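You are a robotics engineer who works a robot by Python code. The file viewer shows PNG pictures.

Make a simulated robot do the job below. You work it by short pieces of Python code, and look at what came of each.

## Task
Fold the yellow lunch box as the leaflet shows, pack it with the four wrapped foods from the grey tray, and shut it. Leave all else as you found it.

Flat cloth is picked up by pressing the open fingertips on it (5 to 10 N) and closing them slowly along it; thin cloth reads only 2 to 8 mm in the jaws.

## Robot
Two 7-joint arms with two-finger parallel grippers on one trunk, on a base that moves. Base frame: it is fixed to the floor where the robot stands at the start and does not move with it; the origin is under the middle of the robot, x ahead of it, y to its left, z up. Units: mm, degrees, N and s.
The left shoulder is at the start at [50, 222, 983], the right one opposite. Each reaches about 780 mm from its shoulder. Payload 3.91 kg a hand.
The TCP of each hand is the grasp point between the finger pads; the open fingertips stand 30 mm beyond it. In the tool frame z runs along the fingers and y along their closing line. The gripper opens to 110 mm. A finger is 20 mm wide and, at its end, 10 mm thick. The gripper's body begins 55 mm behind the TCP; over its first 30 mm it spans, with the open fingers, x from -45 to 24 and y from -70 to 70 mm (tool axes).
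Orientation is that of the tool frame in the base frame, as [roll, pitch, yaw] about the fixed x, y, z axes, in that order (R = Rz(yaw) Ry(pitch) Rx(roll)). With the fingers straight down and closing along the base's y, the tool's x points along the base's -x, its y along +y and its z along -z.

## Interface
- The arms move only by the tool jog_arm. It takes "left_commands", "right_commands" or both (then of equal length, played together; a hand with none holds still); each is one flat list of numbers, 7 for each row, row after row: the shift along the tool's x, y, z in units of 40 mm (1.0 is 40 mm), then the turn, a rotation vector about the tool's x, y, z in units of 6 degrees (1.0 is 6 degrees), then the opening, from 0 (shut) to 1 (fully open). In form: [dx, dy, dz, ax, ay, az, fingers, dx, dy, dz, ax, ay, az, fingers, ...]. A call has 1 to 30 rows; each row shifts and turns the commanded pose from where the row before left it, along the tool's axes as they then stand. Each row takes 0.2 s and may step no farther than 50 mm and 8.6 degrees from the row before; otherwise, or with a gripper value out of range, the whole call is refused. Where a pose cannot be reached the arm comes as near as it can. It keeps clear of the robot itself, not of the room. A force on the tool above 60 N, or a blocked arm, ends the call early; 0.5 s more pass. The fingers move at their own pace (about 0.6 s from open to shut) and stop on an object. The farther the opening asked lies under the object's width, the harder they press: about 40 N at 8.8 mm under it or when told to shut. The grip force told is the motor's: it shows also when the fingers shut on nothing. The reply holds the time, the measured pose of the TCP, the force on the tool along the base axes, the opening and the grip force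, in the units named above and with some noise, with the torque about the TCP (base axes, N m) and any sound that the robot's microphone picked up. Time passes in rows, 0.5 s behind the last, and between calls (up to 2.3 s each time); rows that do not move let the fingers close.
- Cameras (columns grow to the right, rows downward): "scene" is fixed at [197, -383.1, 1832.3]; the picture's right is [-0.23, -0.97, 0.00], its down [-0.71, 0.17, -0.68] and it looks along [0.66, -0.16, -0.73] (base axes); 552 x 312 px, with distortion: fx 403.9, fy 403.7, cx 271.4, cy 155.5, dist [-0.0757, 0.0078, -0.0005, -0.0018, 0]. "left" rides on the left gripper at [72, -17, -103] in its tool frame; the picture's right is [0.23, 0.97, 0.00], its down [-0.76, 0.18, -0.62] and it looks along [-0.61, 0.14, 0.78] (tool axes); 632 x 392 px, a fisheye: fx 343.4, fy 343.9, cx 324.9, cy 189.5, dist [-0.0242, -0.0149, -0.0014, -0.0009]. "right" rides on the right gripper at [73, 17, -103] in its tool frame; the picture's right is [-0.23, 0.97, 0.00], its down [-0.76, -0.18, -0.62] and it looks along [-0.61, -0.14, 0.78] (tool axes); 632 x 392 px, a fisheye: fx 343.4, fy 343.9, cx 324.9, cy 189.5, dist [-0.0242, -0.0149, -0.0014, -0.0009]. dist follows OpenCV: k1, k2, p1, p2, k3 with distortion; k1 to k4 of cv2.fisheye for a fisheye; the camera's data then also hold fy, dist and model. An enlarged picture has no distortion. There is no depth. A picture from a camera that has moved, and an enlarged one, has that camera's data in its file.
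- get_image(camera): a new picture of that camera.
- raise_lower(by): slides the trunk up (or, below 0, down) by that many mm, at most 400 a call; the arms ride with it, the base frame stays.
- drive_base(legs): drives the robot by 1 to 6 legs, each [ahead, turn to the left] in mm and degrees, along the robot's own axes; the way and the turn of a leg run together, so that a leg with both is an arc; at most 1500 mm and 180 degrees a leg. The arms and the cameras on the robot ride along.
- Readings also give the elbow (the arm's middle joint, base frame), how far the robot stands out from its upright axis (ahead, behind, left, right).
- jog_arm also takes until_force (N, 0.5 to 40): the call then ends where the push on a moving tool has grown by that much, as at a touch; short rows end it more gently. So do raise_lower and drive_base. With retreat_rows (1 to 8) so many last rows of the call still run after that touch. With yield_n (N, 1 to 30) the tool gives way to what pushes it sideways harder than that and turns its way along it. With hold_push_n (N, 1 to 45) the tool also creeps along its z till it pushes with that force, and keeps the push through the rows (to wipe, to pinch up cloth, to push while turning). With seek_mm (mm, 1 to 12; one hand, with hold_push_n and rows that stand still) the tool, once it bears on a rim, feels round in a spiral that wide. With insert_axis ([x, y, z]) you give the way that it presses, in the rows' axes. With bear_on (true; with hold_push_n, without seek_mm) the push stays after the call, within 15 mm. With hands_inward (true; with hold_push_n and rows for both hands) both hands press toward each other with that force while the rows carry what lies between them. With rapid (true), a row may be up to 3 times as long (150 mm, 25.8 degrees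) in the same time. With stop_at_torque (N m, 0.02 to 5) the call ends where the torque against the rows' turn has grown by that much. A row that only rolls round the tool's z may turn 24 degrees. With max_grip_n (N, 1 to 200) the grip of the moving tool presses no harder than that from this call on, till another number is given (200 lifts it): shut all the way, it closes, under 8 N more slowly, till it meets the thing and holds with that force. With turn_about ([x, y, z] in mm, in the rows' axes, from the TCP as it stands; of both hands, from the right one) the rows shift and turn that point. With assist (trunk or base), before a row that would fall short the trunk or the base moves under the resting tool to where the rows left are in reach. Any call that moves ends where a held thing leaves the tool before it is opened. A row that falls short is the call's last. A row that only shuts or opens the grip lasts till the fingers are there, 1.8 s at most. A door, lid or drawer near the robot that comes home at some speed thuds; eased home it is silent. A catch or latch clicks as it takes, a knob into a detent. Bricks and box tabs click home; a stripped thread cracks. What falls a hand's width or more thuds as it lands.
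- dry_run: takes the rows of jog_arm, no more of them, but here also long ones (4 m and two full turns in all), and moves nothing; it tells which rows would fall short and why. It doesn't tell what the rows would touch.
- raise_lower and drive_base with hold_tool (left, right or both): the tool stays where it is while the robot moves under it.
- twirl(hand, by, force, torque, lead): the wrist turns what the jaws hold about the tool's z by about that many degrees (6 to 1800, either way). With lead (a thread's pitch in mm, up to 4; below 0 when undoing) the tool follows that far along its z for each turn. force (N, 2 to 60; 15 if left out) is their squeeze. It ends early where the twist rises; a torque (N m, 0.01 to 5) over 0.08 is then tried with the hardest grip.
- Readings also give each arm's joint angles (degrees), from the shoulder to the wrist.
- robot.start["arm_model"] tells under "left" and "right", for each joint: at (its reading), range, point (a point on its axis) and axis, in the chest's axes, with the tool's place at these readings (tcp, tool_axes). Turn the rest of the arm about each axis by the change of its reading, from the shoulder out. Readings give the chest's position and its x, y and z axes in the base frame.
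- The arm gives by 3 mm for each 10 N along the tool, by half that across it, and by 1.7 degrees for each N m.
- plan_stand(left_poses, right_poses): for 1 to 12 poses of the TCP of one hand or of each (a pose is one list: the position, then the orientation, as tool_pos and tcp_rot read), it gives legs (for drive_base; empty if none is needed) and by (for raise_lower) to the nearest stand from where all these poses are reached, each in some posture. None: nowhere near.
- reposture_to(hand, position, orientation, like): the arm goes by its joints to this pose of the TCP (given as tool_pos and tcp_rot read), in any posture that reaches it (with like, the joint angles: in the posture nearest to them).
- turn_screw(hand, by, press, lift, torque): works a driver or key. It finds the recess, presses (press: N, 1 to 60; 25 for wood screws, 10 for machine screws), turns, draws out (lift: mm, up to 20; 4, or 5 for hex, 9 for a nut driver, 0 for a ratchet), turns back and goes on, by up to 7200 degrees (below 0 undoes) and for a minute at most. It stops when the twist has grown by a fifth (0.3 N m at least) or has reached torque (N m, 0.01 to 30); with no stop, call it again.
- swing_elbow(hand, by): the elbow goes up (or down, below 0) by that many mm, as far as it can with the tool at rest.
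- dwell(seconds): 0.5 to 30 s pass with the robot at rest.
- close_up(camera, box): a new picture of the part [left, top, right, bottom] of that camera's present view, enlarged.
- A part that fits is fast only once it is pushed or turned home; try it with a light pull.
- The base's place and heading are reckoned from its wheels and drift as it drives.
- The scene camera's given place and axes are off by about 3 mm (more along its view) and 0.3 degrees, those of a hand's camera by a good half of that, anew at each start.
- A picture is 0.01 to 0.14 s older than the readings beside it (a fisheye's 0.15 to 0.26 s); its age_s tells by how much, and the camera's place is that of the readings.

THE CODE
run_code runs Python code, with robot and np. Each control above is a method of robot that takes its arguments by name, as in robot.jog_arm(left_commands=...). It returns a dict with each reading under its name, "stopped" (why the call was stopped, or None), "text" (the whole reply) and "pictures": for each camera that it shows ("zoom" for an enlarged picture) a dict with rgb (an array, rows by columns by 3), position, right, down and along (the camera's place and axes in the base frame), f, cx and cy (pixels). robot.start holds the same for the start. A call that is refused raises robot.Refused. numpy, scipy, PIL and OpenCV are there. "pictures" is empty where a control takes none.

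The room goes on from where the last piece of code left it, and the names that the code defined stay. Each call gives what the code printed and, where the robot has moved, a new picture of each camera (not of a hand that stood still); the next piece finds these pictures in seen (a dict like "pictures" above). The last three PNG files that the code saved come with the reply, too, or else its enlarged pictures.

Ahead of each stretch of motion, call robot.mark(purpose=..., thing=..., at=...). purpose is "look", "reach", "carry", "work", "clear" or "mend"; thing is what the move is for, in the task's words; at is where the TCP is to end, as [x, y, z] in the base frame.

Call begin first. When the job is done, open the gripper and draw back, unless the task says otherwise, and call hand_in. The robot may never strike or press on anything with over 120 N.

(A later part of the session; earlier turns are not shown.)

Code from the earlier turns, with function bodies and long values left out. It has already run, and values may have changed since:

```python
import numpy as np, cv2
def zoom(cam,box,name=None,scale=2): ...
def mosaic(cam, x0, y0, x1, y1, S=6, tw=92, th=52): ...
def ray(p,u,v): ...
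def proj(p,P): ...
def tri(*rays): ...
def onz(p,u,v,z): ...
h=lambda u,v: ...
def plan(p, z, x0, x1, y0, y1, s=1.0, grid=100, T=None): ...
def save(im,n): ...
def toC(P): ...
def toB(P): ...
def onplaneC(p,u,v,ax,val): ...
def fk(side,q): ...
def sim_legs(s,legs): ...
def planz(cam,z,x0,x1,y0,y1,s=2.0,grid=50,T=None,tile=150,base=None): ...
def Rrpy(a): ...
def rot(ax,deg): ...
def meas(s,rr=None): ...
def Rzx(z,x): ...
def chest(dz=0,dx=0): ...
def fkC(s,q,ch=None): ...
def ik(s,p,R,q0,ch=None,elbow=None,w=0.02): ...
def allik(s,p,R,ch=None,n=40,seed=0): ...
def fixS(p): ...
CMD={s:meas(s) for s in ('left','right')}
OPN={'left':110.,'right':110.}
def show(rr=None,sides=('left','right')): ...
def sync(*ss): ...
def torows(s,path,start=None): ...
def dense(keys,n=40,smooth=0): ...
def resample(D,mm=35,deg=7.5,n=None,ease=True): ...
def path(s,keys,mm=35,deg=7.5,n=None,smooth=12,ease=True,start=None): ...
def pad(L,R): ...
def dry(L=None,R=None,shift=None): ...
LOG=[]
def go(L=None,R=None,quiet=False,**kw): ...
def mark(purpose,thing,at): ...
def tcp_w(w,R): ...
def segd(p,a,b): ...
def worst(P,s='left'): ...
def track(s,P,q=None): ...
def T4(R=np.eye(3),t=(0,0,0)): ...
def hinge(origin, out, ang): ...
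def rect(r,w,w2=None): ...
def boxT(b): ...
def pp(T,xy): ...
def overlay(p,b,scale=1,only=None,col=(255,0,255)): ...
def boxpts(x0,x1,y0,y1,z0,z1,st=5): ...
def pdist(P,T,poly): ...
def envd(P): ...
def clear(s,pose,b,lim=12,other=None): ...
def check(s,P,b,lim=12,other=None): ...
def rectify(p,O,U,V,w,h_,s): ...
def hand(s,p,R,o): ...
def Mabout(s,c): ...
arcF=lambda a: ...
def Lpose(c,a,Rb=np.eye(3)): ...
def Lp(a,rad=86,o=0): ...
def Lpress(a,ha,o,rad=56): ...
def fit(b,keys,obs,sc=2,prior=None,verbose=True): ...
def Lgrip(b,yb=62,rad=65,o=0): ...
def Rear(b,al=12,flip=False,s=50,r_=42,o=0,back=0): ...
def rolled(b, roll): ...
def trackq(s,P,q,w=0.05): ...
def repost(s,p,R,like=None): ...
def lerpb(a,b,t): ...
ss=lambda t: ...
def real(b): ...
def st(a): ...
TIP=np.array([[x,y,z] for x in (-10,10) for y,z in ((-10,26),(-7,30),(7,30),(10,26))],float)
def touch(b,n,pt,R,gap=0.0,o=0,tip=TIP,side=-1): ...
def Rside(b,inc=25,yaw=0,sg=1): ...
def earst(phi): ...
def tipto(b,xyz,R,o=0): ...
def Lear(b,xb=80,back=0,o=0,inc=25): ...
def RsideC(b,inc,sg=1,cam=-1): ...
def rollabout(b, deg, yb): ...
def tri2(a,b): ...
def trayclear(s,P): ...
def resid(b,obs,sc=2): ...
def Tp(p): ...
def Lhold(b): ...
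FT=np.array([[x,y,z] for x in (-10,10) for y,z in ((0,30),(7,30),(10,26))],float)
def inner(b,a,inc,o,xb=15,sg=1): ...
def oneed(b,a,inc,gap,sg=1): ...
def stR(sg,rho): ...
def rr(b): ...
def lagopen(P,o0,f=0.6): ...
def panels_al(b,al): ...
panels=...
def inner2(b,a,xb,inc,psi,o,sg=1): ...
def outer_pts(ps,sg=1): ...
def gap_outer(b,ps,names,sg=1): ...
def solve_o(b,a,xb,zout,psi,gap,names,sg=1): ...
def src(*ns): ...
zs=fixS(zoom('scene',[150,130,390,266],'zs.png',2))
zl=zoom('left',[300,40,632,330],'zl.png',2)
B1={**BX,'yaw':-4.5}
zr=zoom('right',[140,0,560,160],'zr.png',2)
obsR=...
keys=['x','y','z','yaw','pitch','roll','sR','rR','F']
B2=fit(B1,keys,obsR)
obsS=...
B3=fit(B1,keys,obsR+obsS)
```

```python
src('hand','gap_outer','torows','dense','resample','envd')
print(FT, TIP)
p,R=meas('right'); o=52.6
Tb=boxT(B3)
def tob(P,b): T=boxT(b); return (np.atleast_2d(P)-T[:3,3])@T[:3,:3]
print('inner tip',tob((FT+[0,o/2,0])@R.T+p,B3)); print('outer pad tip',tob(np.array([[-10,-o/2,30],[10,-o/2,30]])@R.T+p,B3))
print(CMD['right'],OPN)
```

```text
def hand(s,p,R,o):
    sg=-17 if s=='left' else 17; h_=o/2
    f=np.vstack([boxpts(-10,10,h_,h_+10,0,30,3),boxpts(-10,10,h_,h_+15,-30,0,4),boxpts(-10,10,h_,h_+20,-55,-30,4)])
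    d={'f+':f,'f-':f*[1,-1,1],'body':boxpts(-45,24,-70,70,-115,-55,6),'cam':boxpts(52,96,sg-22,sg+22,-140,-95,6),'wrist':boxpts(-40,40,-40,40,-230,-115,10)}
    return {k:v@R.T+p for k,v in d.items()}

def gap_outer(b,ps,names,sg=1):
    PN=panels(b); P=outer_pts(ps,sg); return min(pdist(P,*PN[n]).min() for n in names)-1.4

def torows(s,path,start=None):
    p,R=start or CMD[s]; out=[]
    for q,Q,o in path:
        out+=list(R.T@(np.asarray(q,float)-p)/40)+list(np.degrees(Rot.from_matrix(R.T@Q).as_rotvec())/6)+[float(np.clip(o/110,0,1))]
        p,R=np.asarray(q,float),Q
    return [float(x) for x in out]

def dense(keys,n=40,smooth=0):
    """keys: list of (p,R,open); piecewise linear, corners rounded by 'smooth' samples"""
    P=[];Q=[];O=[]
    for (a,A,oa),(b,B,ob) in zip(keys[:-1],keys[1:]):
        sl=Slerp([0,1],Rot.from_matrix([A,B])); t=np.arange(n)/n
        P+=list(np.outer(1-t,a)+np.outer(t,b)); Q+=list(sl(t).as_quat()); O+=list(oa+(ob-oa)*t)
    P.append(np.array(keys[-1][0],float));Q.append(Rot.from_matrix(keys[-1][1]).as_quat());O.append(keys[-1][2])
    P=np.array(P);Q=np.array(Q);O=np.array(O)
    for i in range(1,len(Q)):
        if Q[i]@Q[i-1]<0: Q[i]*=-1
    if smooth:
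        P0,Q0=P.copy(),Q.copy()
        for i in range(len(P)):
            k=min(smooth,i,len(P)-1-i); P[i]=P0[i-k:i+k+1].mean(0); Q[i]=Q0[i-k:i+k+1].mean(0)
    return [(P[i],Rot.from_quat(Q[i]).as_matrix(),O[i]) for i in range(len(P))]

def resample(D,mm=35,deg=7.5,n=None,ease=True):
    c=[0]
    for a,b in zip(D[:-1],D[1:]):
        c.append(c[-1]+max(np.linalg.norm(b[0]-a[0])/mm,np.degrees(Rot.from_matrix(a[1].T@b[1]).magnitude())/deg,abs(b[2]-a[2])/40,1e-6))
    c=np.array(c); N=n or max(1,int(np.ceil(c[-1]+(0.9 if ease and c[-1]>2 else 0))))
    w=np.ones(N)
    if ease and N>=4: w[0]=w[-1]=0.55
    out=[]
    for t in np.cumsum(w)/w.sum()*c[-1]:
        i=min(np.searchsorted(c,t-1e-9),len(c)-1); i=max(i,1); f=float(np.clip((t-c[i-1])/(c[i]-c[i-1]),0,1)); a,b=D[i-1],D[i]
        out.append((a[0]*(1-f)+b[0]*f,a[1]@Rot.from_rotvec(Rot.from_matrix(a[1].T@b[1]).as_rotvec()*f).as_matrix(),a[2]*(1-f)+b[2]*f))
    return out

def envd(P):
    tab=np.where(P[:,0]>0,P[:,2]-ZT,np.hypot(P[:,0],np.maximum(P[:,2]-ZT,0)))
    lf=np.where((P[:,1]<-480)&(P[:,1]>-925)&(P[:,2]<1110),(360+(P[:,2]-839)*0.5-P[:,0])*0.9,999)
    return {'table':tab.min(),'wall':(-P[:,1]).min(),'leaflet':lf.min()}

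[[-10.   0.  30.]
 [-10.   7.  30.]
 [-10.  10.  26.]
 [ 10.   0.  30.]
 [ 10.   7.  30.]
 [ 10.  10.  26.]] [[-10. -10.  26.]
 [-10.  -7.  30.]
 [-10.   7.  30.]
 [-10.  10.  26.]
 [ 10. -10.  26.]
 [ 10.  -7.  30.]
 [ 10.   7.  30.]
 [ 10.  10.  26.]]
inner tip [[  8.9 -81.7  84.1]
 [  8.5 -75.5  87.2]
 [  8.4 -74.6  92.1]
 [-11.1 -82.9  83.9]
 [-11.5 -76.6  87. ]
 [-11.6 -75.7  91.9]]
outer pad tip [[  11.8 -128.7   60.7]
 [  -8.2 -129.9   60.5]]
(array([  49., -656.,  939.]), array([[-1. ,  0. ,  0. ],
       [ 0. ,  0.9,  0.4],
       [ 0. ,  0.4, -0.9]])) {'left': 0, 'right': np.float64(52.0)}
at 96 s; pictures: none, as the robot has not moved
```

```python
b0={**B3,'z':B3['z']+1.0}
ps0=inner2(b0,38,-1.1,68,-3.4,52.6); print(ps0[0],meas('right')[0],CMD['right'][0])
N=12; P=[];Bs=[]
for i in range(1,N+1):
    t=i/N
    b={**b0,'sR':float(np.interp(t,[0,.3],[87.8,90.5])),'rR':float(np.interp(t,[0,.3],[89.7,85]))}
    psi=float(np.interp(t,[0,0.08,0.92,1],[-3.4,0,76,78]))
    inc=float(np.interp(t,[0,.3,.75,1],[68,87,87,80]))
    o=float(np.interp(t,[0,.55,1],[52.6,110,110]))
    a=float(np.interp(t,[0,.8,1],[38,54,55])); xb=float(np.interp(t,[0,.8],[-1,-7]))
    ps=inner2(b,a,xb,inc,psi,o); P.append(ps); Bs.append(b)
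    print(i,round(psi),round(inc),round(o),np.round(ps[0],1),'gap',round(gap_outer(b,ps,['F','sR','tR','eFR']),1),np.round(tob(ps[0]+ps[1]@np.array([0,-o/2,30]),b)[0]))
check('right',P,Bs,8,other=(*CMD['left'],2.4))
P1=lagopen(P,52.6)
dry(R=P1); r_=np.array(torows('right',P1)).reshape(-1,7); print(np.linalg.norm(r_[:,3:6],axis=1)*6)
```

```text
[  46.8 -660.7  941.8] [  46.8 -656.2  939. ] [  49. -656.  939.]
1 0 73 61 [  44.  -660.2  944.2] gap 16.7 [  -2. -144.   66.]
2 8 79 70 [  38.1 -659.1  947.3] gap 22.8 [ -12. -151.   70.]
3 15 84 79 [  31.9 -657.   951.1] gap 27.4 [ -24. -155.   76.]
4 23 87 87 [  25.  -655.2  953.9] gap 30.1 [ -37. -158.   81.]
5 30 87 96 [  16.9 -654.1  953.9] gap 29.6 [ -53. -159.   80.]
6 38 87 105 [   8.4 -651.7  953.9] gap 26.6 [ -69. -157.   80.]
7 46 87 110 [   0.9 -646.7  954. ] gap 21.0 [ -84. -150.   80.]
8 53 87 110 [  -4.1 -639.1  954.2] gap 10.6 [ -94. -137.   80.]
9 61 87 110 [  -8.3 -631.   954.5] gap 8.9 [-102. -123.   80.]
10 68 85 110 [ -12.5 -623.3  952.3] gap 6.9 [-109. -109.   76.]
11 76 82 110 [ -15.3 -615.7  950. ] gap 10.4 [-113.  -95.   72.]
12 78 80 110 [ -16.6 -613.1  947.7] gap 11.6 [-113.  -90.   67.]
0 [  44. -660.  944.] f+/iR:1
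1 [  38. -659.  947.] f+/iR:1
2 [  32. -657.  951.] f+/iR:1
3 [  25. -655.  954.] f+/iR:1
4 [  17. -654.  954.] f+/iR:1
5 [   8. -652.  954.] f+/iR:1
6 [   1. -647.  954.] f+/iR:1
7 [  -4. -639.  954.] f+/iR:1
8 [  -8. -631.  954.] f+/iR:1
9 [ -12. -623.  952.] f+/iR:1
10 [ -15. -616.  950.] f+/iR:1
11 [ -17. -613.  948.] f+/iR:1
dry: every row is in reach
[10.1  9.2  9.2  8.2  7.5  7.5  7.5  7.5  7.5  7.9  7.9  3.3  0. ]
at 96 s; pictures: scene
```

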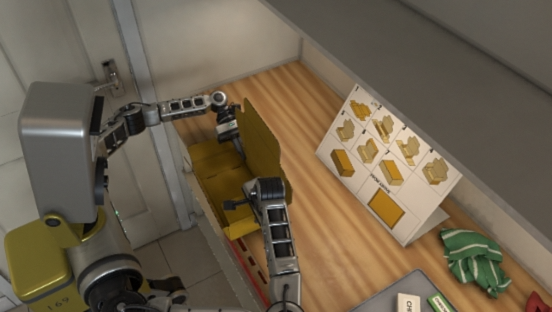

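```python
ps0=inner2(b0,38,-1.1,63.6,-3.4,52.6); print(ps0[0],meas('right')[0])
DO=np.array([1.5,0,0])
N=14; P=[];Bs=[]
for i in range(1,N+1):
    t=i/N
    b={**b0,'sR':float(np.interp(t,[0,.3],[87.8,90.5])),'rR':float(np.interp(t,[0,.3],[89.7,85.5]))}
    psi=float(np.interp(t,[0,1/14,4/14,13/14,1],[-3.4,-1,12,74,76]))
    inc=float(np.interp(t,[0,4/14,.72,1],[63.6,87,87,79]))
    o=float(np.interp(t,[0,.55,1],[52.6,110,110]))
    a=float(np.interp(t,[0,.8,1],[38,54,55])); xb=float(np.interp(t,[0,.8],[-1,-7]))
    ps=inner2(b,a,xb,inc,psi,o); P.append((ps[0]+DO,ps[1],ps[2])); Bs.append(b)
    print(i,round(psi),round(inc),round(o),np.round(ps[0],1),'gap',round(gap_outer(b,ps,['F','sR','tR','eFR']),1),np.round(tob(ps[0]+ps[1]@np.array([0,-o/2,30]),b)[0]))
P1=lagopen(P,52.6)
r_=np.array(torows('right',P1)).reshape(-1,7); print(np.linalg.norm(r_[:,3:6],axis=1)*6)
assert np.linalg.norm(ps0[0]-meas('right')[0])<2.5
mark('work','lunch box right side wall',P1[-1][0]); go(R=P1)
zr=zoom('right',[140,0,560,260],'zr.png',2); zs=fixS(zoom('scene',[150,130,330,266],'zs.png',2))
```

```text
[  46.7 -662.   939. ] [  46.8 -656.2  939. ]
1 -1 69 60 [  44.8 -661.3  941.7] gap 14.5 [  -1. -142.   62.]
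2 3 75 68 [  41.4 -660.4  944.9] gap 21.4 [  -6. -149.   66.]
3 8 81 75 [  37.7 -658.9  948.8] gap 27.2 [ -12. -155.   72.]
4 12 87 82 [  34.  -656.9  953.2] gap 32.8 [ -20. -159.   80.]
5 19 87 90 [  27.3 -657.1  953.3] gap 34.6 [ -33. -162.   80.]
6 26 87 97 [  20.  -656.5  953.3] gap 34.6 [ -46. -163.   80.]
7 33 87 105 [  12.3 -654.8  953.4] gap 32.7 [ -61. -162.   80.]
8 40 87 110 [   5.1 -651.1  953.4] gap 27.0 [ -75. -158.   79.]
9 46 87 110 [  -0.1 -644.8  953.6] gap 19.5 [ -85. -147.   80.]
10 53 87 110 [  -4.6 -637.9  953.8] gap 9.5 [ -94. -136.   80.]
11 60 85 110 [  -9.2 -630.9  952.1] gap 5.2 [-102. -123.   76.]
12 67 83 110 [ -12.8 -624.3  950.2] gap 4.1 [-108. -111.   72.]
13 74 81 110 [ -15.5 -617.4  948.2] gap 9.2 [-111.  -98.   69.]
14 76 79 110 [ -16.6 -615.2  946.1] gap 10.6 [-112.  -94.   65.]
[6.1 7.3 7.3 7.3 6.9 6.9 6.9 6.9 6.9 6.9 7.1 7.2 7.2 2.9 0. ]
Traceback (most recent call last):
  File "code74", line 16, in <module>
    assert np.linalg.norm(ps0[0]-meas('right')[0])<2.5
           ^^^^^^^^^^^^^^^^^^^^^^^^^^^^^^^^^^^^^^^^^^^
AssertionError
at 96 s; pictures: none, as the robot has not moved
```

```python
ps0=inner2(b0,43.8,-1.1,63.6,-3.4,52.6); print(ps0[0],meas('right')[0])
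N=14; P=[];Bs=[]
for i in range(1,N+1):
    t=i/N
    b={**b0,'sR':float(np.interp(t,[0,.3],[87.8,90.5])),'rR':float(np.interp(t,[0,.3],[89.7,85.5]))}
    psi=float(np.interp(t,[0,1/14,4/14,13/14,1],[-3.4,-1,12,74,76]))
    inc=float(np.interp(t,[0,4/14,.79,1],[63.6,87,87,79]))
    o=float(np.interp(t,[0,.55,1],[52.6,110,110]))
    a=float(np.interp(t,[0,.3,.8,1],[43.8,44,55,56])); xb=float(np.interp(t,[0,.8],[-1,-7]))
    ps=inner2(b,a,xb,inc,psi,o); P.append((ps[0]+DO,ps[1],ps[2])); Bs.append(b)
    print(i,round(psi),round(inc),round(o),np.round(ps[0],1),'gap',round(gap_outer(b,ps,['F','sR','tR','eFR']),1),np.round(tob(ps[0]+ps[1]@np.array([0,-o/2,30]),b)[0]))
P1=lagopen(P,52.6)
assert np.linalg.norm(ps0[0]-meas('right')[0])<2.5
mark('work','lunch box right side wall',P1[-1][0]); go(R=P1)
zr=zoom('right',[140,0,560,260],'zr.png',2); zs=fixS(zoom('scene',[150,130,330,266],'zs.png',2))
```

```text
[  47.1 -656.2  939.2] [  46.8 -656.2  939. ]
1 -1 69 60 [  45.1 -656.9  941.9] gap 10.0 [  -1. -138.   62.]
2 3 75 68 [  41.6 -657.3  945.1] gap 18.3 [  -6. -146.   67.]
3 8 81 75 [  37.8 -657.3  948.9] gap 25.6 [ -12. -153.   73.]
4 12 87 82 [  34.  -656.7  953.3] gap 32.5 [ -20. -159.   80.]
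5 19 87 90 [  27.3 -657.   953.3] gap 34.4 [ -33. -162.   80.]
6 26 87 97 [  20.  -656.2  953.4] gap 34.3 [ -46. -163.   80.]
7 33 87 105 [  12.3 -654.4  953.4] gap 32.3 [ -61. -162.   80.]
8 40 87 110 [   5.1 -650.6  953.5] gap 26.5 [ -75. -157.   79.]
9 46 87 110 [  -0.  -644.1  953.7] gap 18.9 [ -85. -147.   80.]
10 53 87 110 [  -4.5 -637.1  953.9] gap 9.1 [ -94. -135.   80.]
11 60 87 110 [  -8.3 -629.6  954. ] gap 8.3 [-102. -122.   80.]
12 67 84 110 [ -12.2 -623.1  951.6] gap 5.5 [-108. -110.   75.]
13 74 82 110 [ -15.2 -616.3  948.9] gap 9.1 [-112.  -97.   70.]
14 76 79 110 [ -16.5 -614.2  946.1] gap 10.5 [-112.  -93.   65.]
t 99.7 stopped None
L p [ 140.5 -403.4  883.8] err [-1.5  0.6  2.7] [-0.   0.1 -0. ] F [-0.9  0.1  4.5] T [-0.29, 0.11, -0.15] open 2.4 39.8 
   q [65, 46, -65, 62, 137, -80, 93] elbow [-143. -196.  981.]
R p [ -16.1 -614.4  948. ] err [-1.1 -0.2  1.9] [ 0.2 -0.1  0. ] F [-0.8  0.3  0.7] T [0.05, -0.05, 0.0] open 110.0 0.1 
   q [100, 18, -87, 111, -89, 91, -5] elbow [ -40. -911. 1118.]
  > right joints allow a turn about the tool's z of: [170.0, -160.0]
at 100 s; pictures: scene, right, zr.png, zs.png
```

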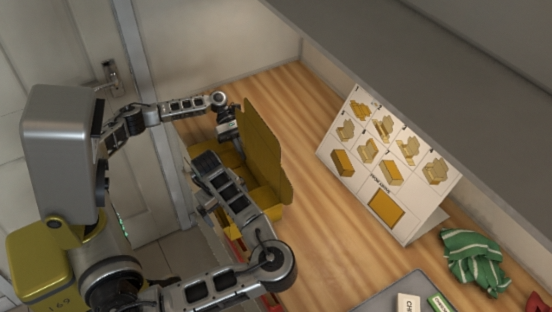

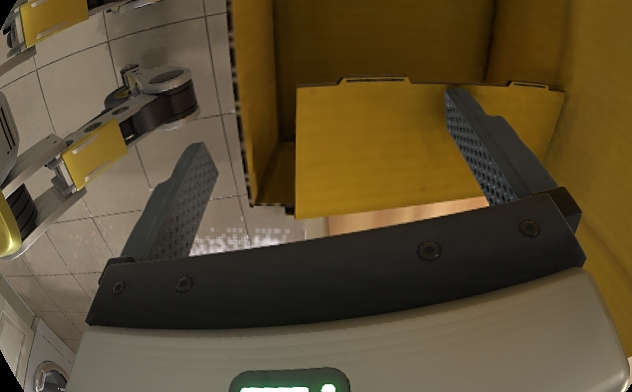

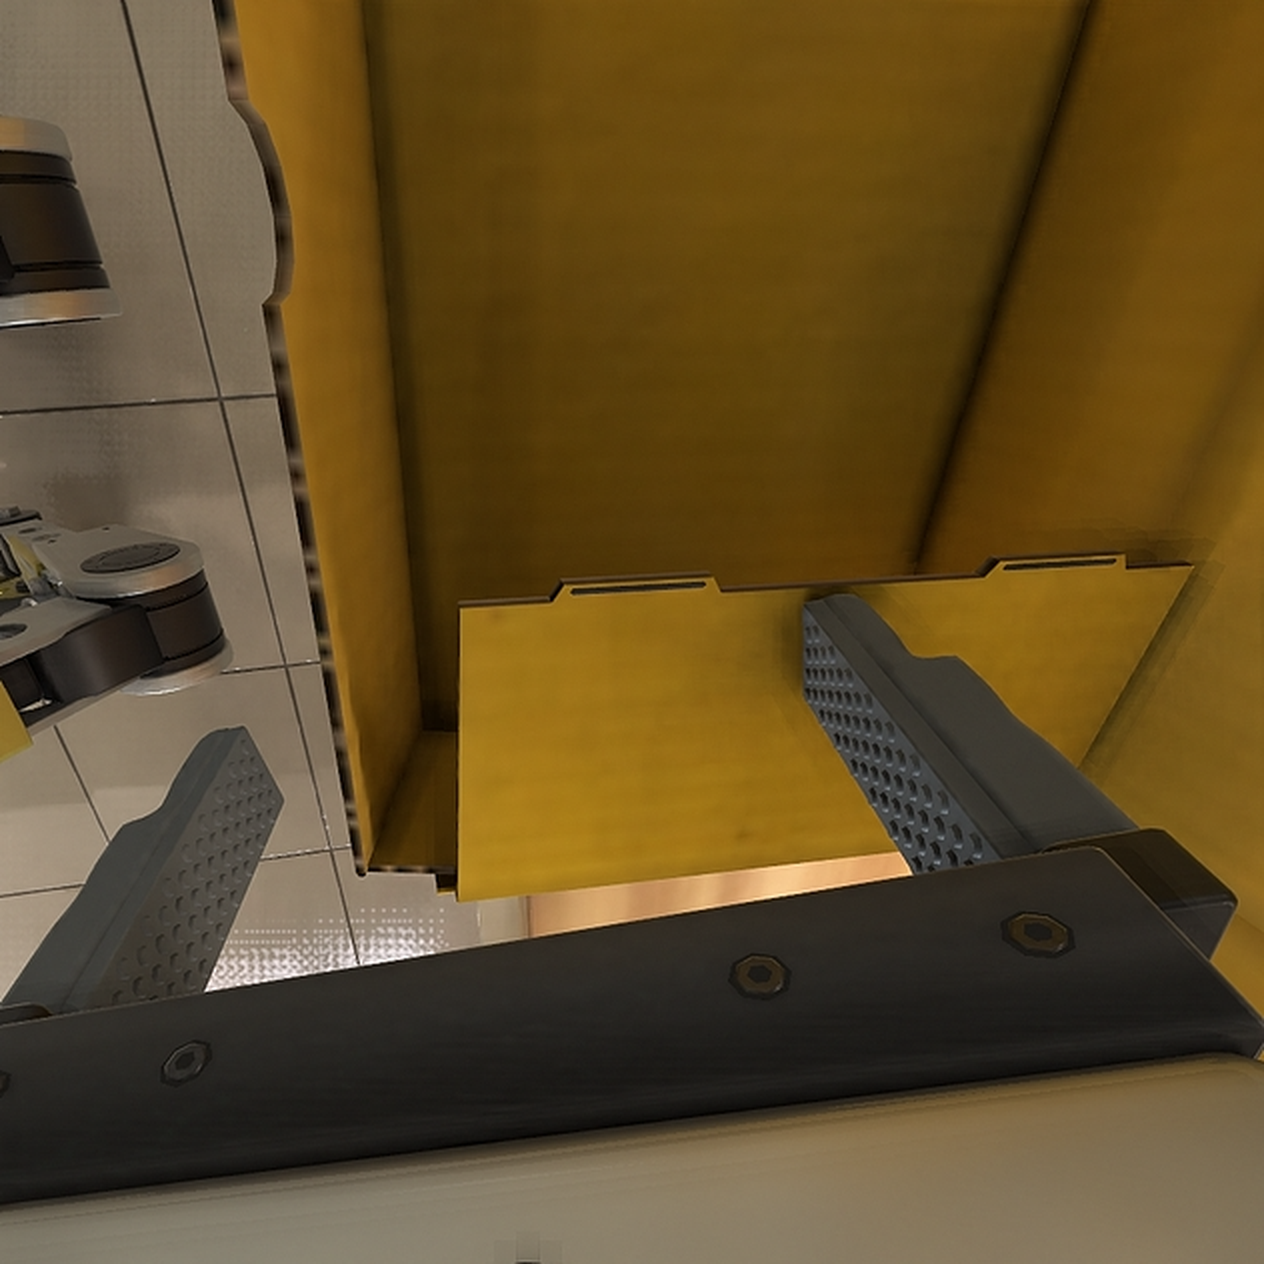

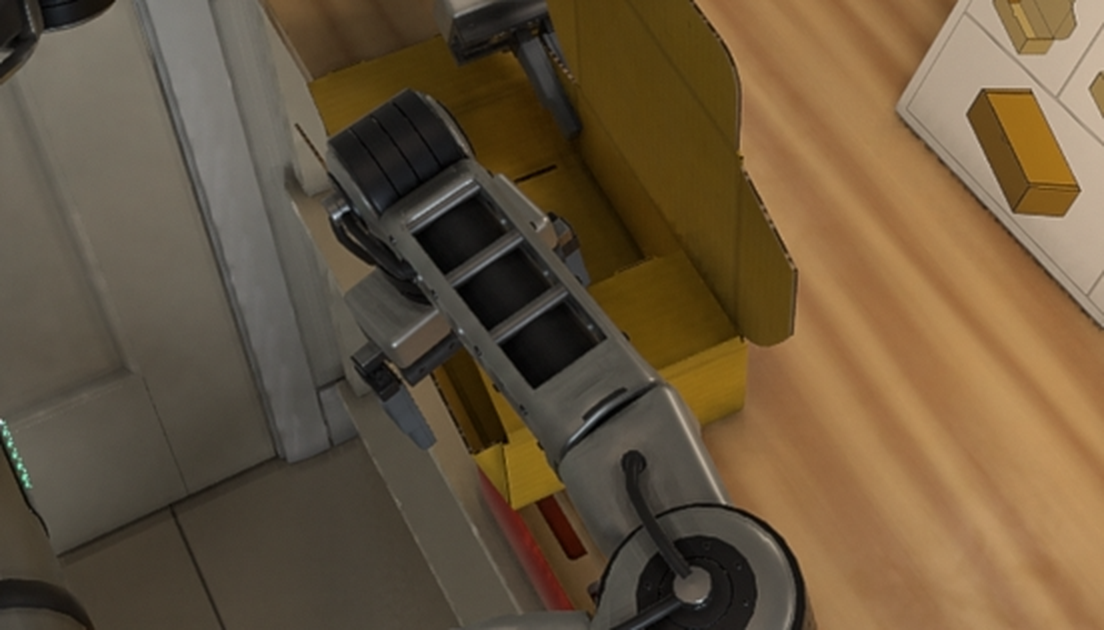

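```python
obsR=[(zr,(461,607),'iR',(71.5,-74),-1.4),(zr,(1190,568),'iR',(71.5,74),-1.4),(zr,(457,901),'iR',(0,-77),-1.4),(zr,(556,602),'iR',(71.5,-58),-1.4),(zr,(720,591),'iR',(71.5,-27),-1.4),(zr,(986,577),'iR',(71.5,27),-1.4),(zr,(1123,569),'iR',(71.5,58),-1.4),
(zr,(364,872),'F',(73.3,121.5)),(zr,(272,310),'F',((73.3,121.5),(73.3,-121.5))),(zr,(225,20),'F',((73.3,121.5),(73.3,-121.5))),(zr,(421,728),'base',(-79,-119.6),1.4),(zr,(922,555),'base',((78.6,-100),(78.6,100)),1.4),(zr,(1085,10),'base',((78.6,-100),(78.6,100)),1.4),(zr,(366,10),'base',((-79,-100),(-79,100)),1.4)]
obsS=[(zs,(556,168),'base',(58,117),1.4),(zs,(512,507),'sR',(0,-81),-1.4),(zs,(504,443),'sR',(73.5,-81),-1.4),(zs,(743,408),'sR',(0,81),-1.4),(zs,(747,341),'sR',(73.5,81),-1.4),(zs,(684,251),'iR',(71.5,74),-1.4),(zs,(474,452),'F',(73.3,121.5))]
keys=['x','y','yaw','sR','rR','F']
B4=fit({**B3,'z':839.5,'pitch':0.3},keys,obsR); resid(B4,obsR+obsS)
B5=fit(B4,keys+['z','alR','pitch','roll'],obsR+obsS)
p,R=meas('right'); o=110
print('inner tip',tob((FT+[0,o/2,0])@R.T+p,B4)); print('outer pad tip',tob(np.array([[-10,-o/2,30],[10,-o/2,30]])@R.T+p,B4))
print(tob(pp(panels(B4)['iR'][0],[(0,0),(71.5,0)]),B4))
save(overlay(zr,B4,2),'o.png')
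```

```text
{'x': 54.0, 'y': -537.3, 'yaw': -3.1, 'sR': 87.6, 'rR': 89.4, 'F': 75.9} rms 0.73 max 2.2
(461, 607) iR (71.5, -74) [ 0.6 -0.2  0.1]
(1190, 568) iR (71.5, 74) [-0.5 -0.7 -0.3]
(457, 901) iR (0, -77) [ 0.4  1.5 -1.3]
(556, 602) iR (71.5, -58) [ 1.  -0.3  0.3]
(720, 591) iR (71.5, -27) [0.2 0.  0.1]
(986, 577) iR (71.5, 27) [-0.  -0.2  0. ]
(1123, 569) iR (71.5, 58) [-0.4 -0.2 -0.3]
(364, 872) F (73.3, 121.5) [ 0.8  0.7 -0.7]
(421, 728) base (-79, -119.6) [ 0.1 -0.8  0.4]
(556, 168) base (58, 117) [-0.2 -0.9 -0.8]
(512, 507) sR (0, -81) [1.1 0.5 0.5]
(504, 443) sR (73.5, -81) [0.7 1.5 1.1]
(743, 408) sR (0, 81) [-0.4  0.4  0.1]
(747, 341) sR (73.5, 81) [-0.4  1.7  0.9]
(684, 251) iR (71.5, 74) [0.2 0.3 0.3]
(474, 452) F (73.3, 121.5) [ 0.1 -0.9 -0.5]
{'x': 54.2, 'y': -537.1, 'yaw': -3.0, 'sR': 89.8, 'rR': 85.9, 'F': 75.5, 'z': 837.5, 'alR': -20.6, 'pitch': 0.5, 'roll': -0.2} rms 0.49 max 1.5
inner tip [[ -6.1 -76.2  89.1]
 [  0.6 -74.6  90.5]
 [  2.7 -74.1  95. ]
 [-10.8 -56.8  89.2]
 [ -4.2 -55.2  90.5]
 [ -2.  -54.7  95. ]]
outer pad tip [[-111.  -101.8   68.1]
 [-115.8  -82.4   68.2]]
[[  -0.  -126.1   79.8]
 [  -0.   -54.7   83.5]]
at 100 s; pictures: o.png
```

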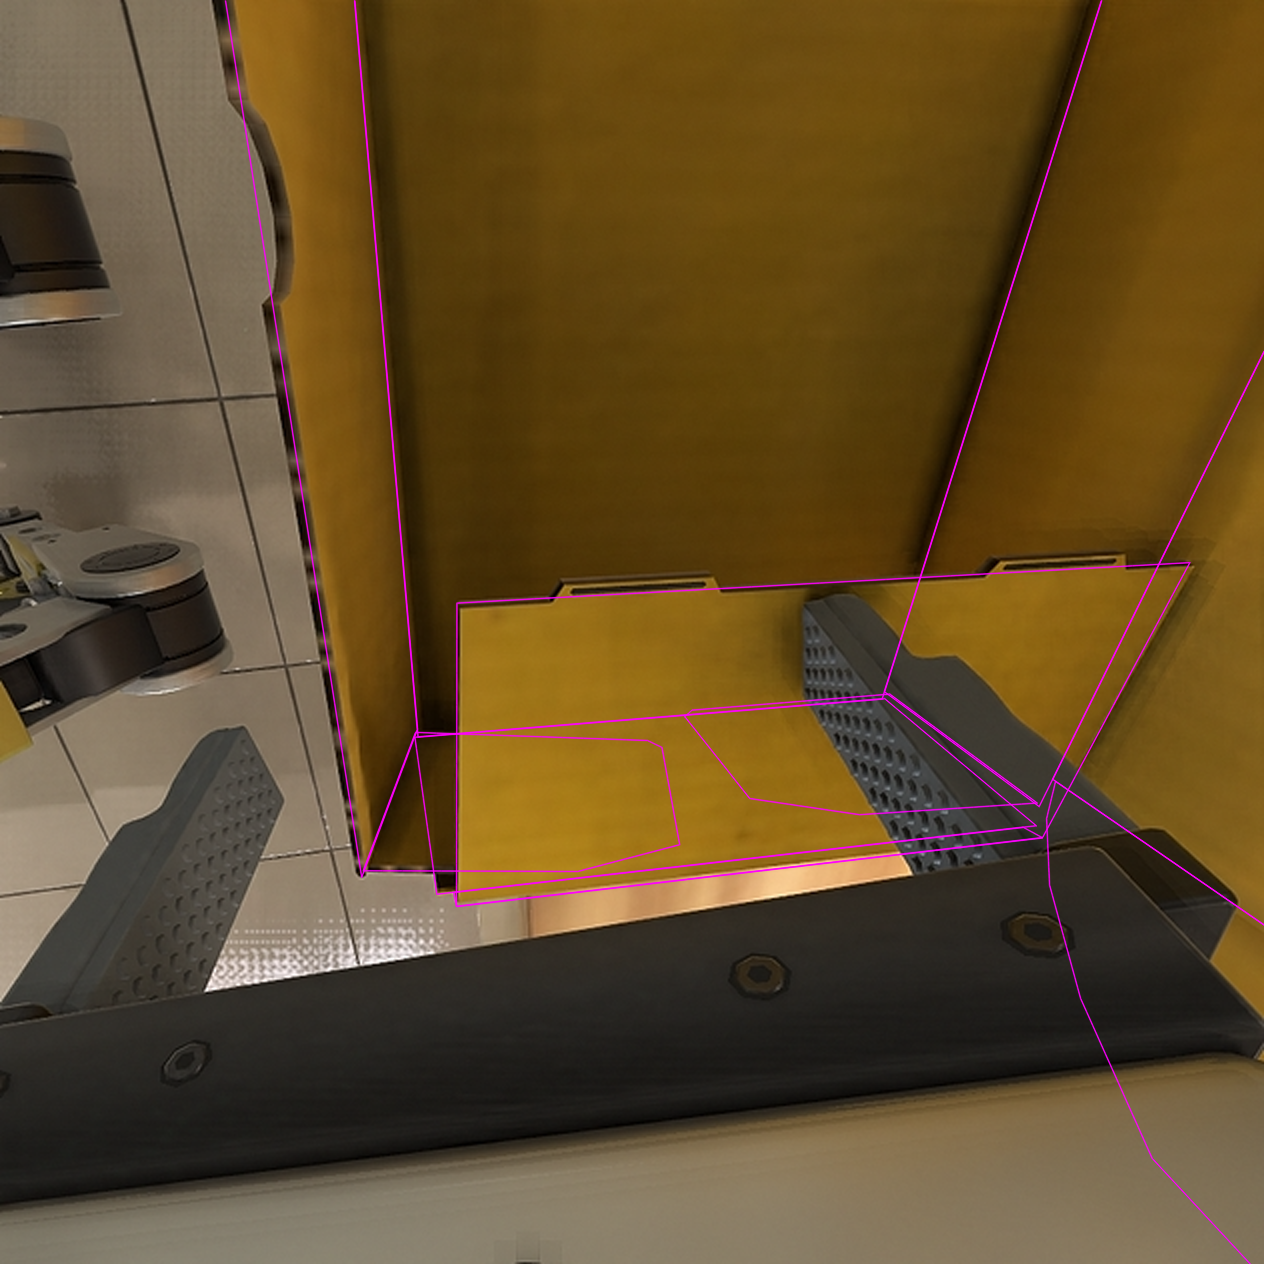

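```python
def innerV(b,a,xb,inc,psi,o,sg=1):
    R=boxT(b)[:3,:3]@rot('z',-psi*sg)@RsideC(b,inc,sg); T=panels(b)['iR' if sg==1 else 'iL'][0]
    c=pp(T,(a,xb*sg))[0]-T[:3,2]*1.4; return (c-R@np.array([-10,sg*o/2,30.]),R,o)
def solveV(b,a,xb,inc,psi,gap,names,sg=1):
    for o in np.arange(112,5,-0.5):
        ps=innerV(b,a,xb,inc,psi,o,sg)
        if gap_outer(b,ps,names,sg)<=max(gap,0.0)+1e-6: return innerV(b,a,xb,inc,psi,o+min(gap,0),sg)
    return ps
DO=CMD['right'][0]-meas('right')[0]; print(DO)
b0={**B4,'z':839.0}
tabA=[ # F, sR, rho, al, a, xb, inc, psi, gap
(76,87.6,86,12,50,-6,75.5,73,8),
(76,88,87,12,50,-6,73,69,1),
(82,88.5,87.5,12,49.5,-6,71,65,.3),
(88,89,88,12,49,-6,70,61,.3),
(90,89.5,90,14,49,-6,70.5,59,.2),
(90,90,98,22,49,-6,74,58,.2),
(90,90,108,32,49,-6,78,58,.2),
(90,90,118,42,49,-6,82,58,.2),
(90,90,128,52,49,-7,85,58,.2),
(90,90,138,62,49,-11,87,58,.2),
(90,90,148,72,49,-16,88,58,.2),
(90,90,157,81,49,-21,88,58,.2),
(90,90,164,88,49,-25,88,58,.2)]
Q=[];QB=[]
for F,s_,rho,al,a,xb,inc,psi,gap in tabA:
    b={**b0,'F':F,'sR':s_,'rR':rho,'alR':al}; ps=solveV(b,a,xb,inc,psi,gap,['F','sR']); Q.append((ps[0]+DO,ps[1],ps[2])); QB.append(b)
    print(rho,np.round(ps[0],1),ps[2],'V',tob(ps[0]+ps[1]@np.array([-10,ps[2]/2,30]),b)[0],'outer',tob(ps[0]+np.array([[-10,-ps[2]/2,30],[10,-ps[2]/2,30]])@ps[1].T,b).round(0).tolist())
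check('right',[(q[0]-DO,q[1],q[2]) for q in Q],QB,4,other=(*CMD['left'],2.4))
r_=np.array(torows('right',Q)).reshape(-1,7); print(np.linalg.norm(r_[:,3:6],axis=1)*6); dry(R=Q)
```

```text
[ 1.1  0.2 -1.9]
86 [ -15.3 -618.   941.9] 106.5 V [ -6.  -76.7  86.8] outer [[-105.0, -107.0, 60.0], [-110.0, -88.0, 60.0]]
87 [ -12.9 -620.9  938.9] 101.0 V [ -6.  -75.9  85.6] outer [[-96.0, -111.0, 56.0], [-103.0, -92.0, 56.0]]
87.5 [ -10.9 -624.   936.6] 97.0 V [ -6.  -75.7  84.7] outer [[-89.0, -114.0, 53.0], [-98.0, -96.0, 53.0]]
88 [  -8.9 -627.   935.3] 94.0 V [ -6.  -75.4  83.8] outer [[-83.0, -118.0, 52.0], [-93.0, -101.0, 52.0]]
90 [  -8.  -627.7  933.7] 93.5 V [ -6.  -74.3  81.6] outer [[-82.0, -120.0, 50.0], [-92.0, -103.0, 50.0]]
98 [  -6.4 -626.7  929.5] 92.5 V [ -6.  -73.   74.1] outer [[-81.0, -120.0, 49.0], [-92.0, -103.0, 49.0]]
108 [  -4.8 -626.4  924.4] 91.0 V [ -6.  -73.7  65.2] outer [[-81.0, -121.0, 46.0], [-92.0, -104.0, 46.0]]
118 [  -3.6 -627.8  919.3] 91.0 V [ -6.  -75.9  56.6] outer [[-82.0, -124.0, 44.0], [-93.0, -107.0, 44.0]]
128 [  -2.4 -630.1  913.8] 88.0 V [ -7.  -79.6  48.4] outer [[-81.0, -126.0, 41.0], [-92.0, -109.0, 41.0]]
138 [  -3.  -632.9  908.2] 81.5 V [-11.  -84.6  41.1] outer [[-80.0, -128.0, 37.0], [-91.0, -111.0, 37.0]]
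148 [  -4.6 -636.8  902.7] 74.0 V [-16.  -90.9  34.7] outer [[-79.0, -130.0, 32.0], [-89.0, -113.0, 32.0]]
157 [  -6.7 -641.2  898.1] 66.5 V [-21.  -97.3  30. ] outer [[-77.0, -133.0, 28.0], [-88.0, -116.0, 28.0]]
164 [  -8.2 -644.9  895.3] 60.0 V [ -25.  -102.9   27. ] outer [[-76.0, -135.0, 25.0], [-86.0, -118.0, 25.0]]
0 [ -15. -618.  942.] f+/iR:0
1 [ -13. -621.  939.] f+/iR:0 f-/F:2
2 [ -11. -624.  937.] f+/iR:0 f-/F:2
3 [  -9. -627.  935.] f+/iR:0 f-/F:1 f-/eFR:3
4 [  -8. -628.  934.] f+/iR:1 f-/F:2 f-/eFR:2
5 [  -6. -627.  930.] f+/iR:1 f-/F:1 f-/eFR:2 f-/sR:4
6 [  -5. -626.  924.] f+/iR:1 f-/F:1 f-/eFR:1 f-/sR:3
7 [  -4. -628.  919.] f+/iR:1 f-/F:3 f-/eFR:4 f-/sR:2
8 [  -2. -630.  914.] f+/iR:1 f-/F:4 f-/eFR:4 f-/sR:2
9 [  -3. -633.  908.] f+/iR:1 f-/F:4 f-/eFR:4 f-/sR:1
10 [  -5. -637.  903.] f+/iR:1 f-/F:4 f-/sR:1
11 [  -7. -641.  898.] f+/iR:1 f-/F:4 f-/sR:2
12 [  -8. -645.  895.] f+/iR:1 f-/F:3 f-/eFR:4 f-/sR:2
[4.9 4.7 4.5 4.1 2.1 3.6 4.  4.  3.  2.  1.  0.  0. ]
dry: every row is in reach
at 100 s; pictures: scene
```

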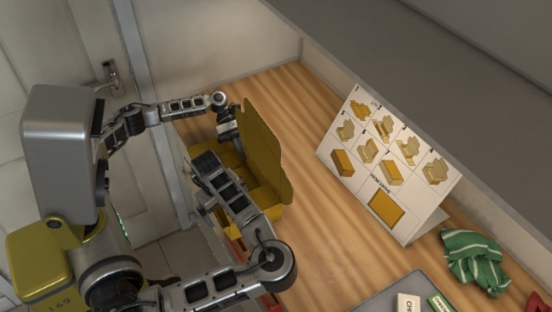

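```python
def reopen(ps,o,sg=1):  # other opening, outer pad stays
    return (ps[0]+ps[1][:,1]*sg*(o-ps[2])/2,ps[1],o)
Q2=[reopen(q,o) if o else q for q,o in zip(Q,[106,101,97,92,92,92,92,92,88,None,None,None,None])]
mark('work','lunch box right side wall',Q2[7][0]); go(R=Q2[:8])
zr=zoom('right',[140,0,560,260],'zr.png',2); zs=fixS(zoom('scene',[190,160,310,250],'zs.png',2))
```

```text
t 101.5 stopped None
L p [ 140.9 -403.3  883.8] err [-1.2  0.7  2.7] [-0.   0.   0.1] F [-2.1 -1.1  6.4] T [0.23, 0.02, -0.09] open 2.3 39.3 
   q [65, 46, -65, 62, 137, -80, 93] elbow [-143. -197.  984.]
R p [  -2.7 -626.3  918.4] err [-0.7  1.1  0.9] [-0.1 -0.3  0.1] F [0.4 0.7 2.1] T [0.01, -0.05, -0.03] open 92.0 0.2 
   q [97, 21, -90, 110, -90, 87, -28] elbow [ -42. -928. 1103.]
  > right joints allow a turn about the tool's z of: [200.0, -140.0]
at 102 s; pictures: scene, right, zr.png, zs.png
```

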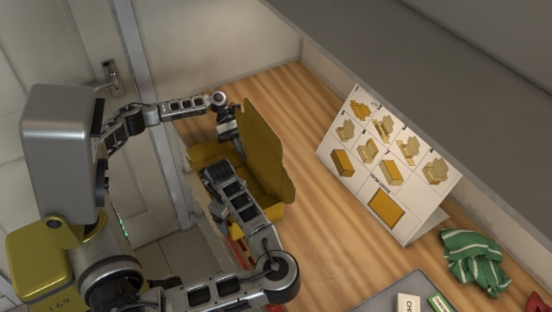

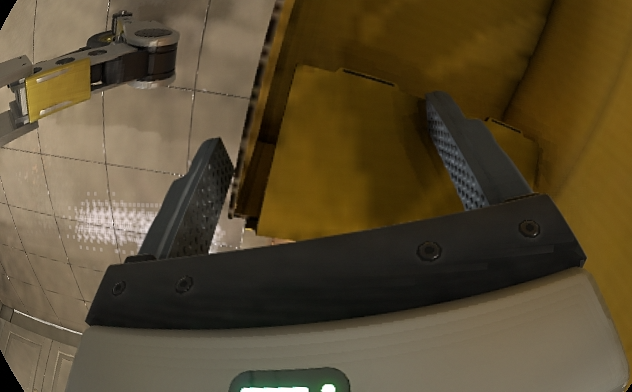

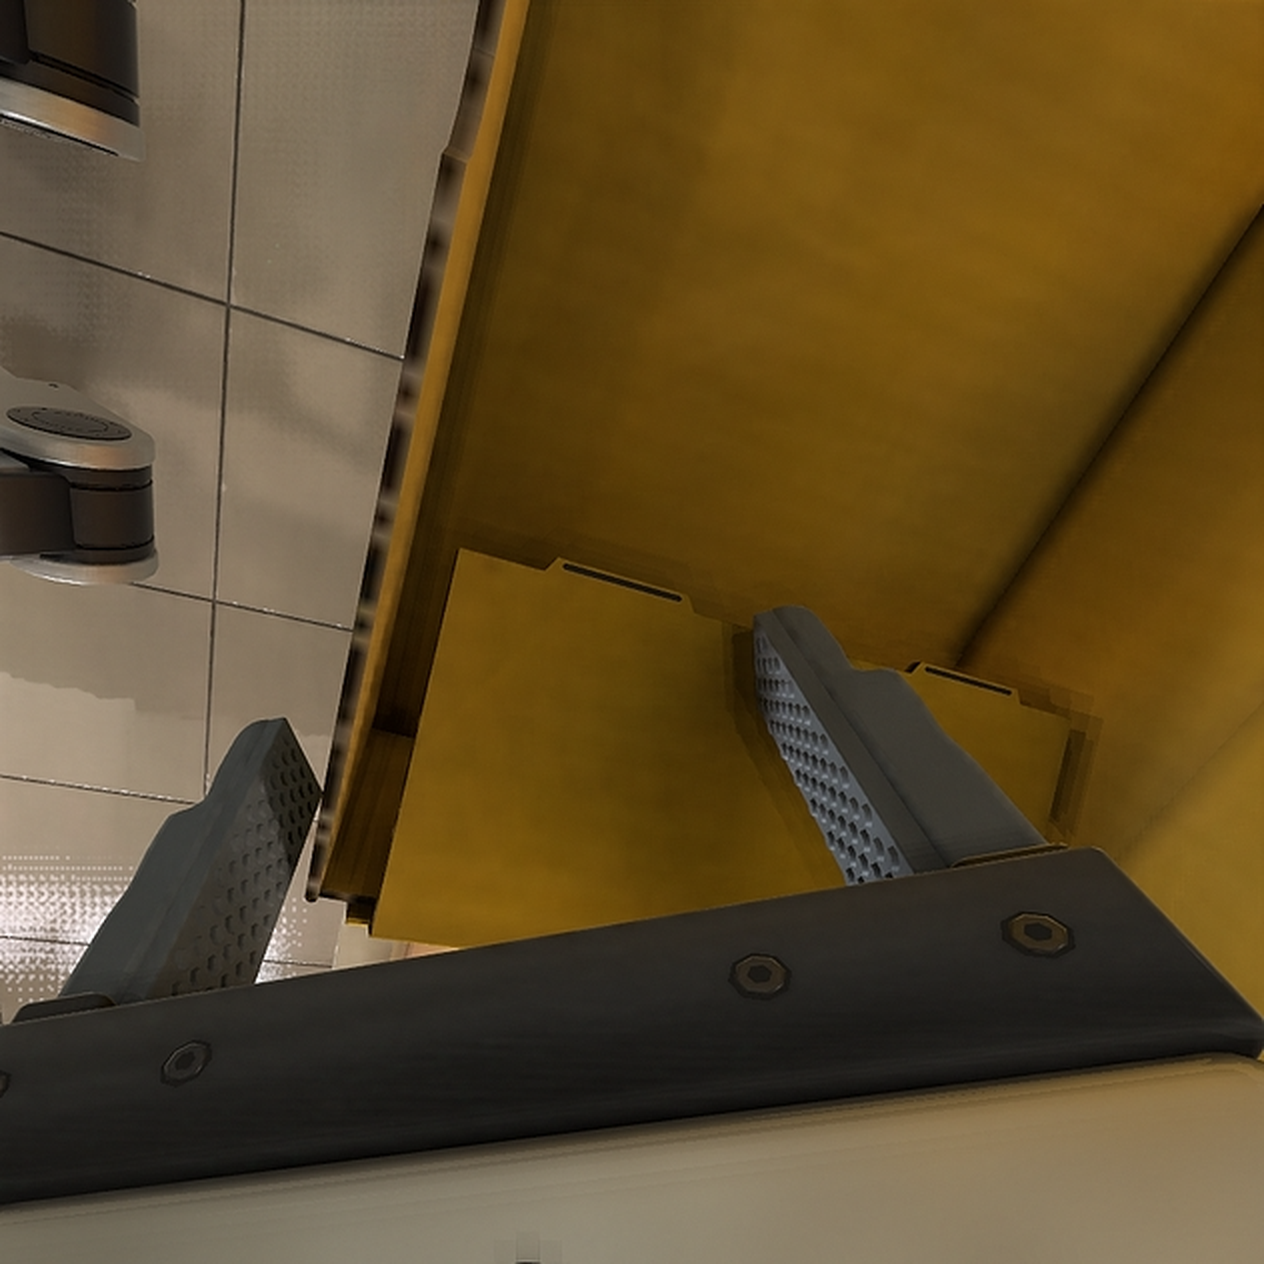

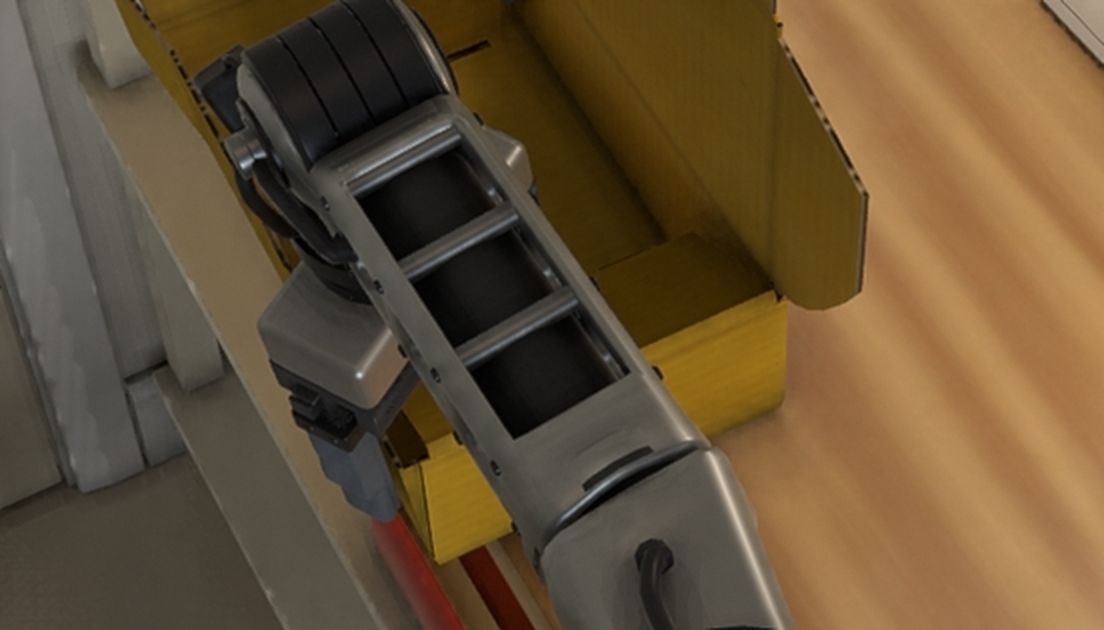

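```python
obsR=[(zr,(458,548),'iR',(71.5,-74),-1.4),(zr,(1067,716),'iR',(71.5,74),-1.4),(zr,(368,935),'iR',(0,-77),-1.4),(zr,(546,569),'iR',(71.5,-58),-1.4),(zr,(692,612),'iR',(71.5,-27),-1.4),(zr,(1019,701),'iR',(71.5,58),-1.4),
(zr,(314,897),'F',(73.3,121.5)),(zr,(453,165),'F',((73.3,121.5),(73.3,-121.5))),(zr,(371,728),'base',(-79,-119.6),1.4),(zr,(960,660),'base',((78.6,-100),(78.6,100)),1.4),(zr,(1258,210),'base',((78.6,-100),(78.6,100)),1.4),(zr,(527,10),'base',((-79,-100),(-79,100)),1.4),(zr,(346,922),'sR',(73.5,-81),-1.4)]
obsS=[(zs,(490,43),'base',(58,117),1.4),(zs,(438,565),'sR',(0,-81),-1.4),(zs,(421,466),'sR',(73.5,-81),-1.4),(zs,(783,406),'sR',(0,81),-1.4),(zs,(788,303),'sR',(73.5,81),-1.4),(zs,(697,232),'iR',(71.5,74),-1.4),(zs,(394,466),'F',(73.3,121.5))]
B5=fit({**B4,'rR':118,'alR':40},keys,obsR); resid(B5,obsR+obsS)
B6=fit(B5,keys+['z','alR','pitch','roll'],obsR+obsS)
p,R=meas('right'); o=92
for b in (B5,B6): print('V',tob(p+R@np.array([-10,o/2,30]),b),'outer pad tip',tob(np.array([[-10,-o/2,30],[10,-o/2,30]])@R.T+p,b))
save(overlay(zr,B6,2),'o.png'); save(overlay(zs,B6,2),'o2.png')
z1=zoom('right',[200,170,300,260],'z1.png',1.5)
```

```text
{'x': 57.1, 'y': -536.3, 'yaw': -1.7, 'sR': 89.0, 'rR': 121.3, 'F': 83.7} rms 0.67 max 1.8
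(458, 548) iR (71.5, -74) [ 0.3 -0.5  0.2]
(1067, 716) iR (71.5, 74) [-0.3 -0.4 -0.3]
(368, 935) iR (0, -77) [-0.5 -0.2  0.2]
(546, 569) iR (71.5, -58) [0.9 0.1 0.2]
(692, 612) iR (71.5, -27) [ 0.5 -0.3  0.3]
(1019, 701) iR (71.5, 58) [0.1 0.1 0.1]
(314, 897) F (73.3, 121.5) [ 0.2  1.  -0.8]
(371, 728) base (-79, -119.6) [ 0.3 -1.1  0.6]
(346, 922) sR (73.5, -81) [-0.   1.3 -1.2]
(490, 43) base (58, 117) [ 1.8 -2.6 -1.5]
(438, 565) sR (0, -81) [ 0.7 -3.2 -1.7]
(421, 466) sR (73.5, -81) [-1.2 -1.8 -1.4]
(783, 406) sR (0, 81) [-0.4 -2.7 -1.7]
(788, 303) sR (73.5, 81) [-0.5 -1.9 -1.4]
(697, 232) iR (71.5, 74) [ 2.  -1.3 -0.1]
(394, 466) F (73.3, 121.5) [-3.2 -1.6 -1.7]
{'x': 58.0, 'y': -538.3, 'yaw': -2.0, 'sR': 89.9, 'rR': 118.6, 'F': 82.7, 'z': 836.6, 'alR': 30.0, 'pitch': 0.2, 'roll': -0.1} rms 0.56 max 1.5
V [[ -9.5 -75.   55.5]] outer pad tip [[ -87.8 -121.5   42.3]
 [ -98.  -104.3   42.2]]
V [[-10.  -73.1  58.4]] outer pad tip [[ -88.1 -119.9   45.2]
 [ -98.4 -102.8   45.2]]
at 102 s; pictures: o.png, o2.png, z1.png
```

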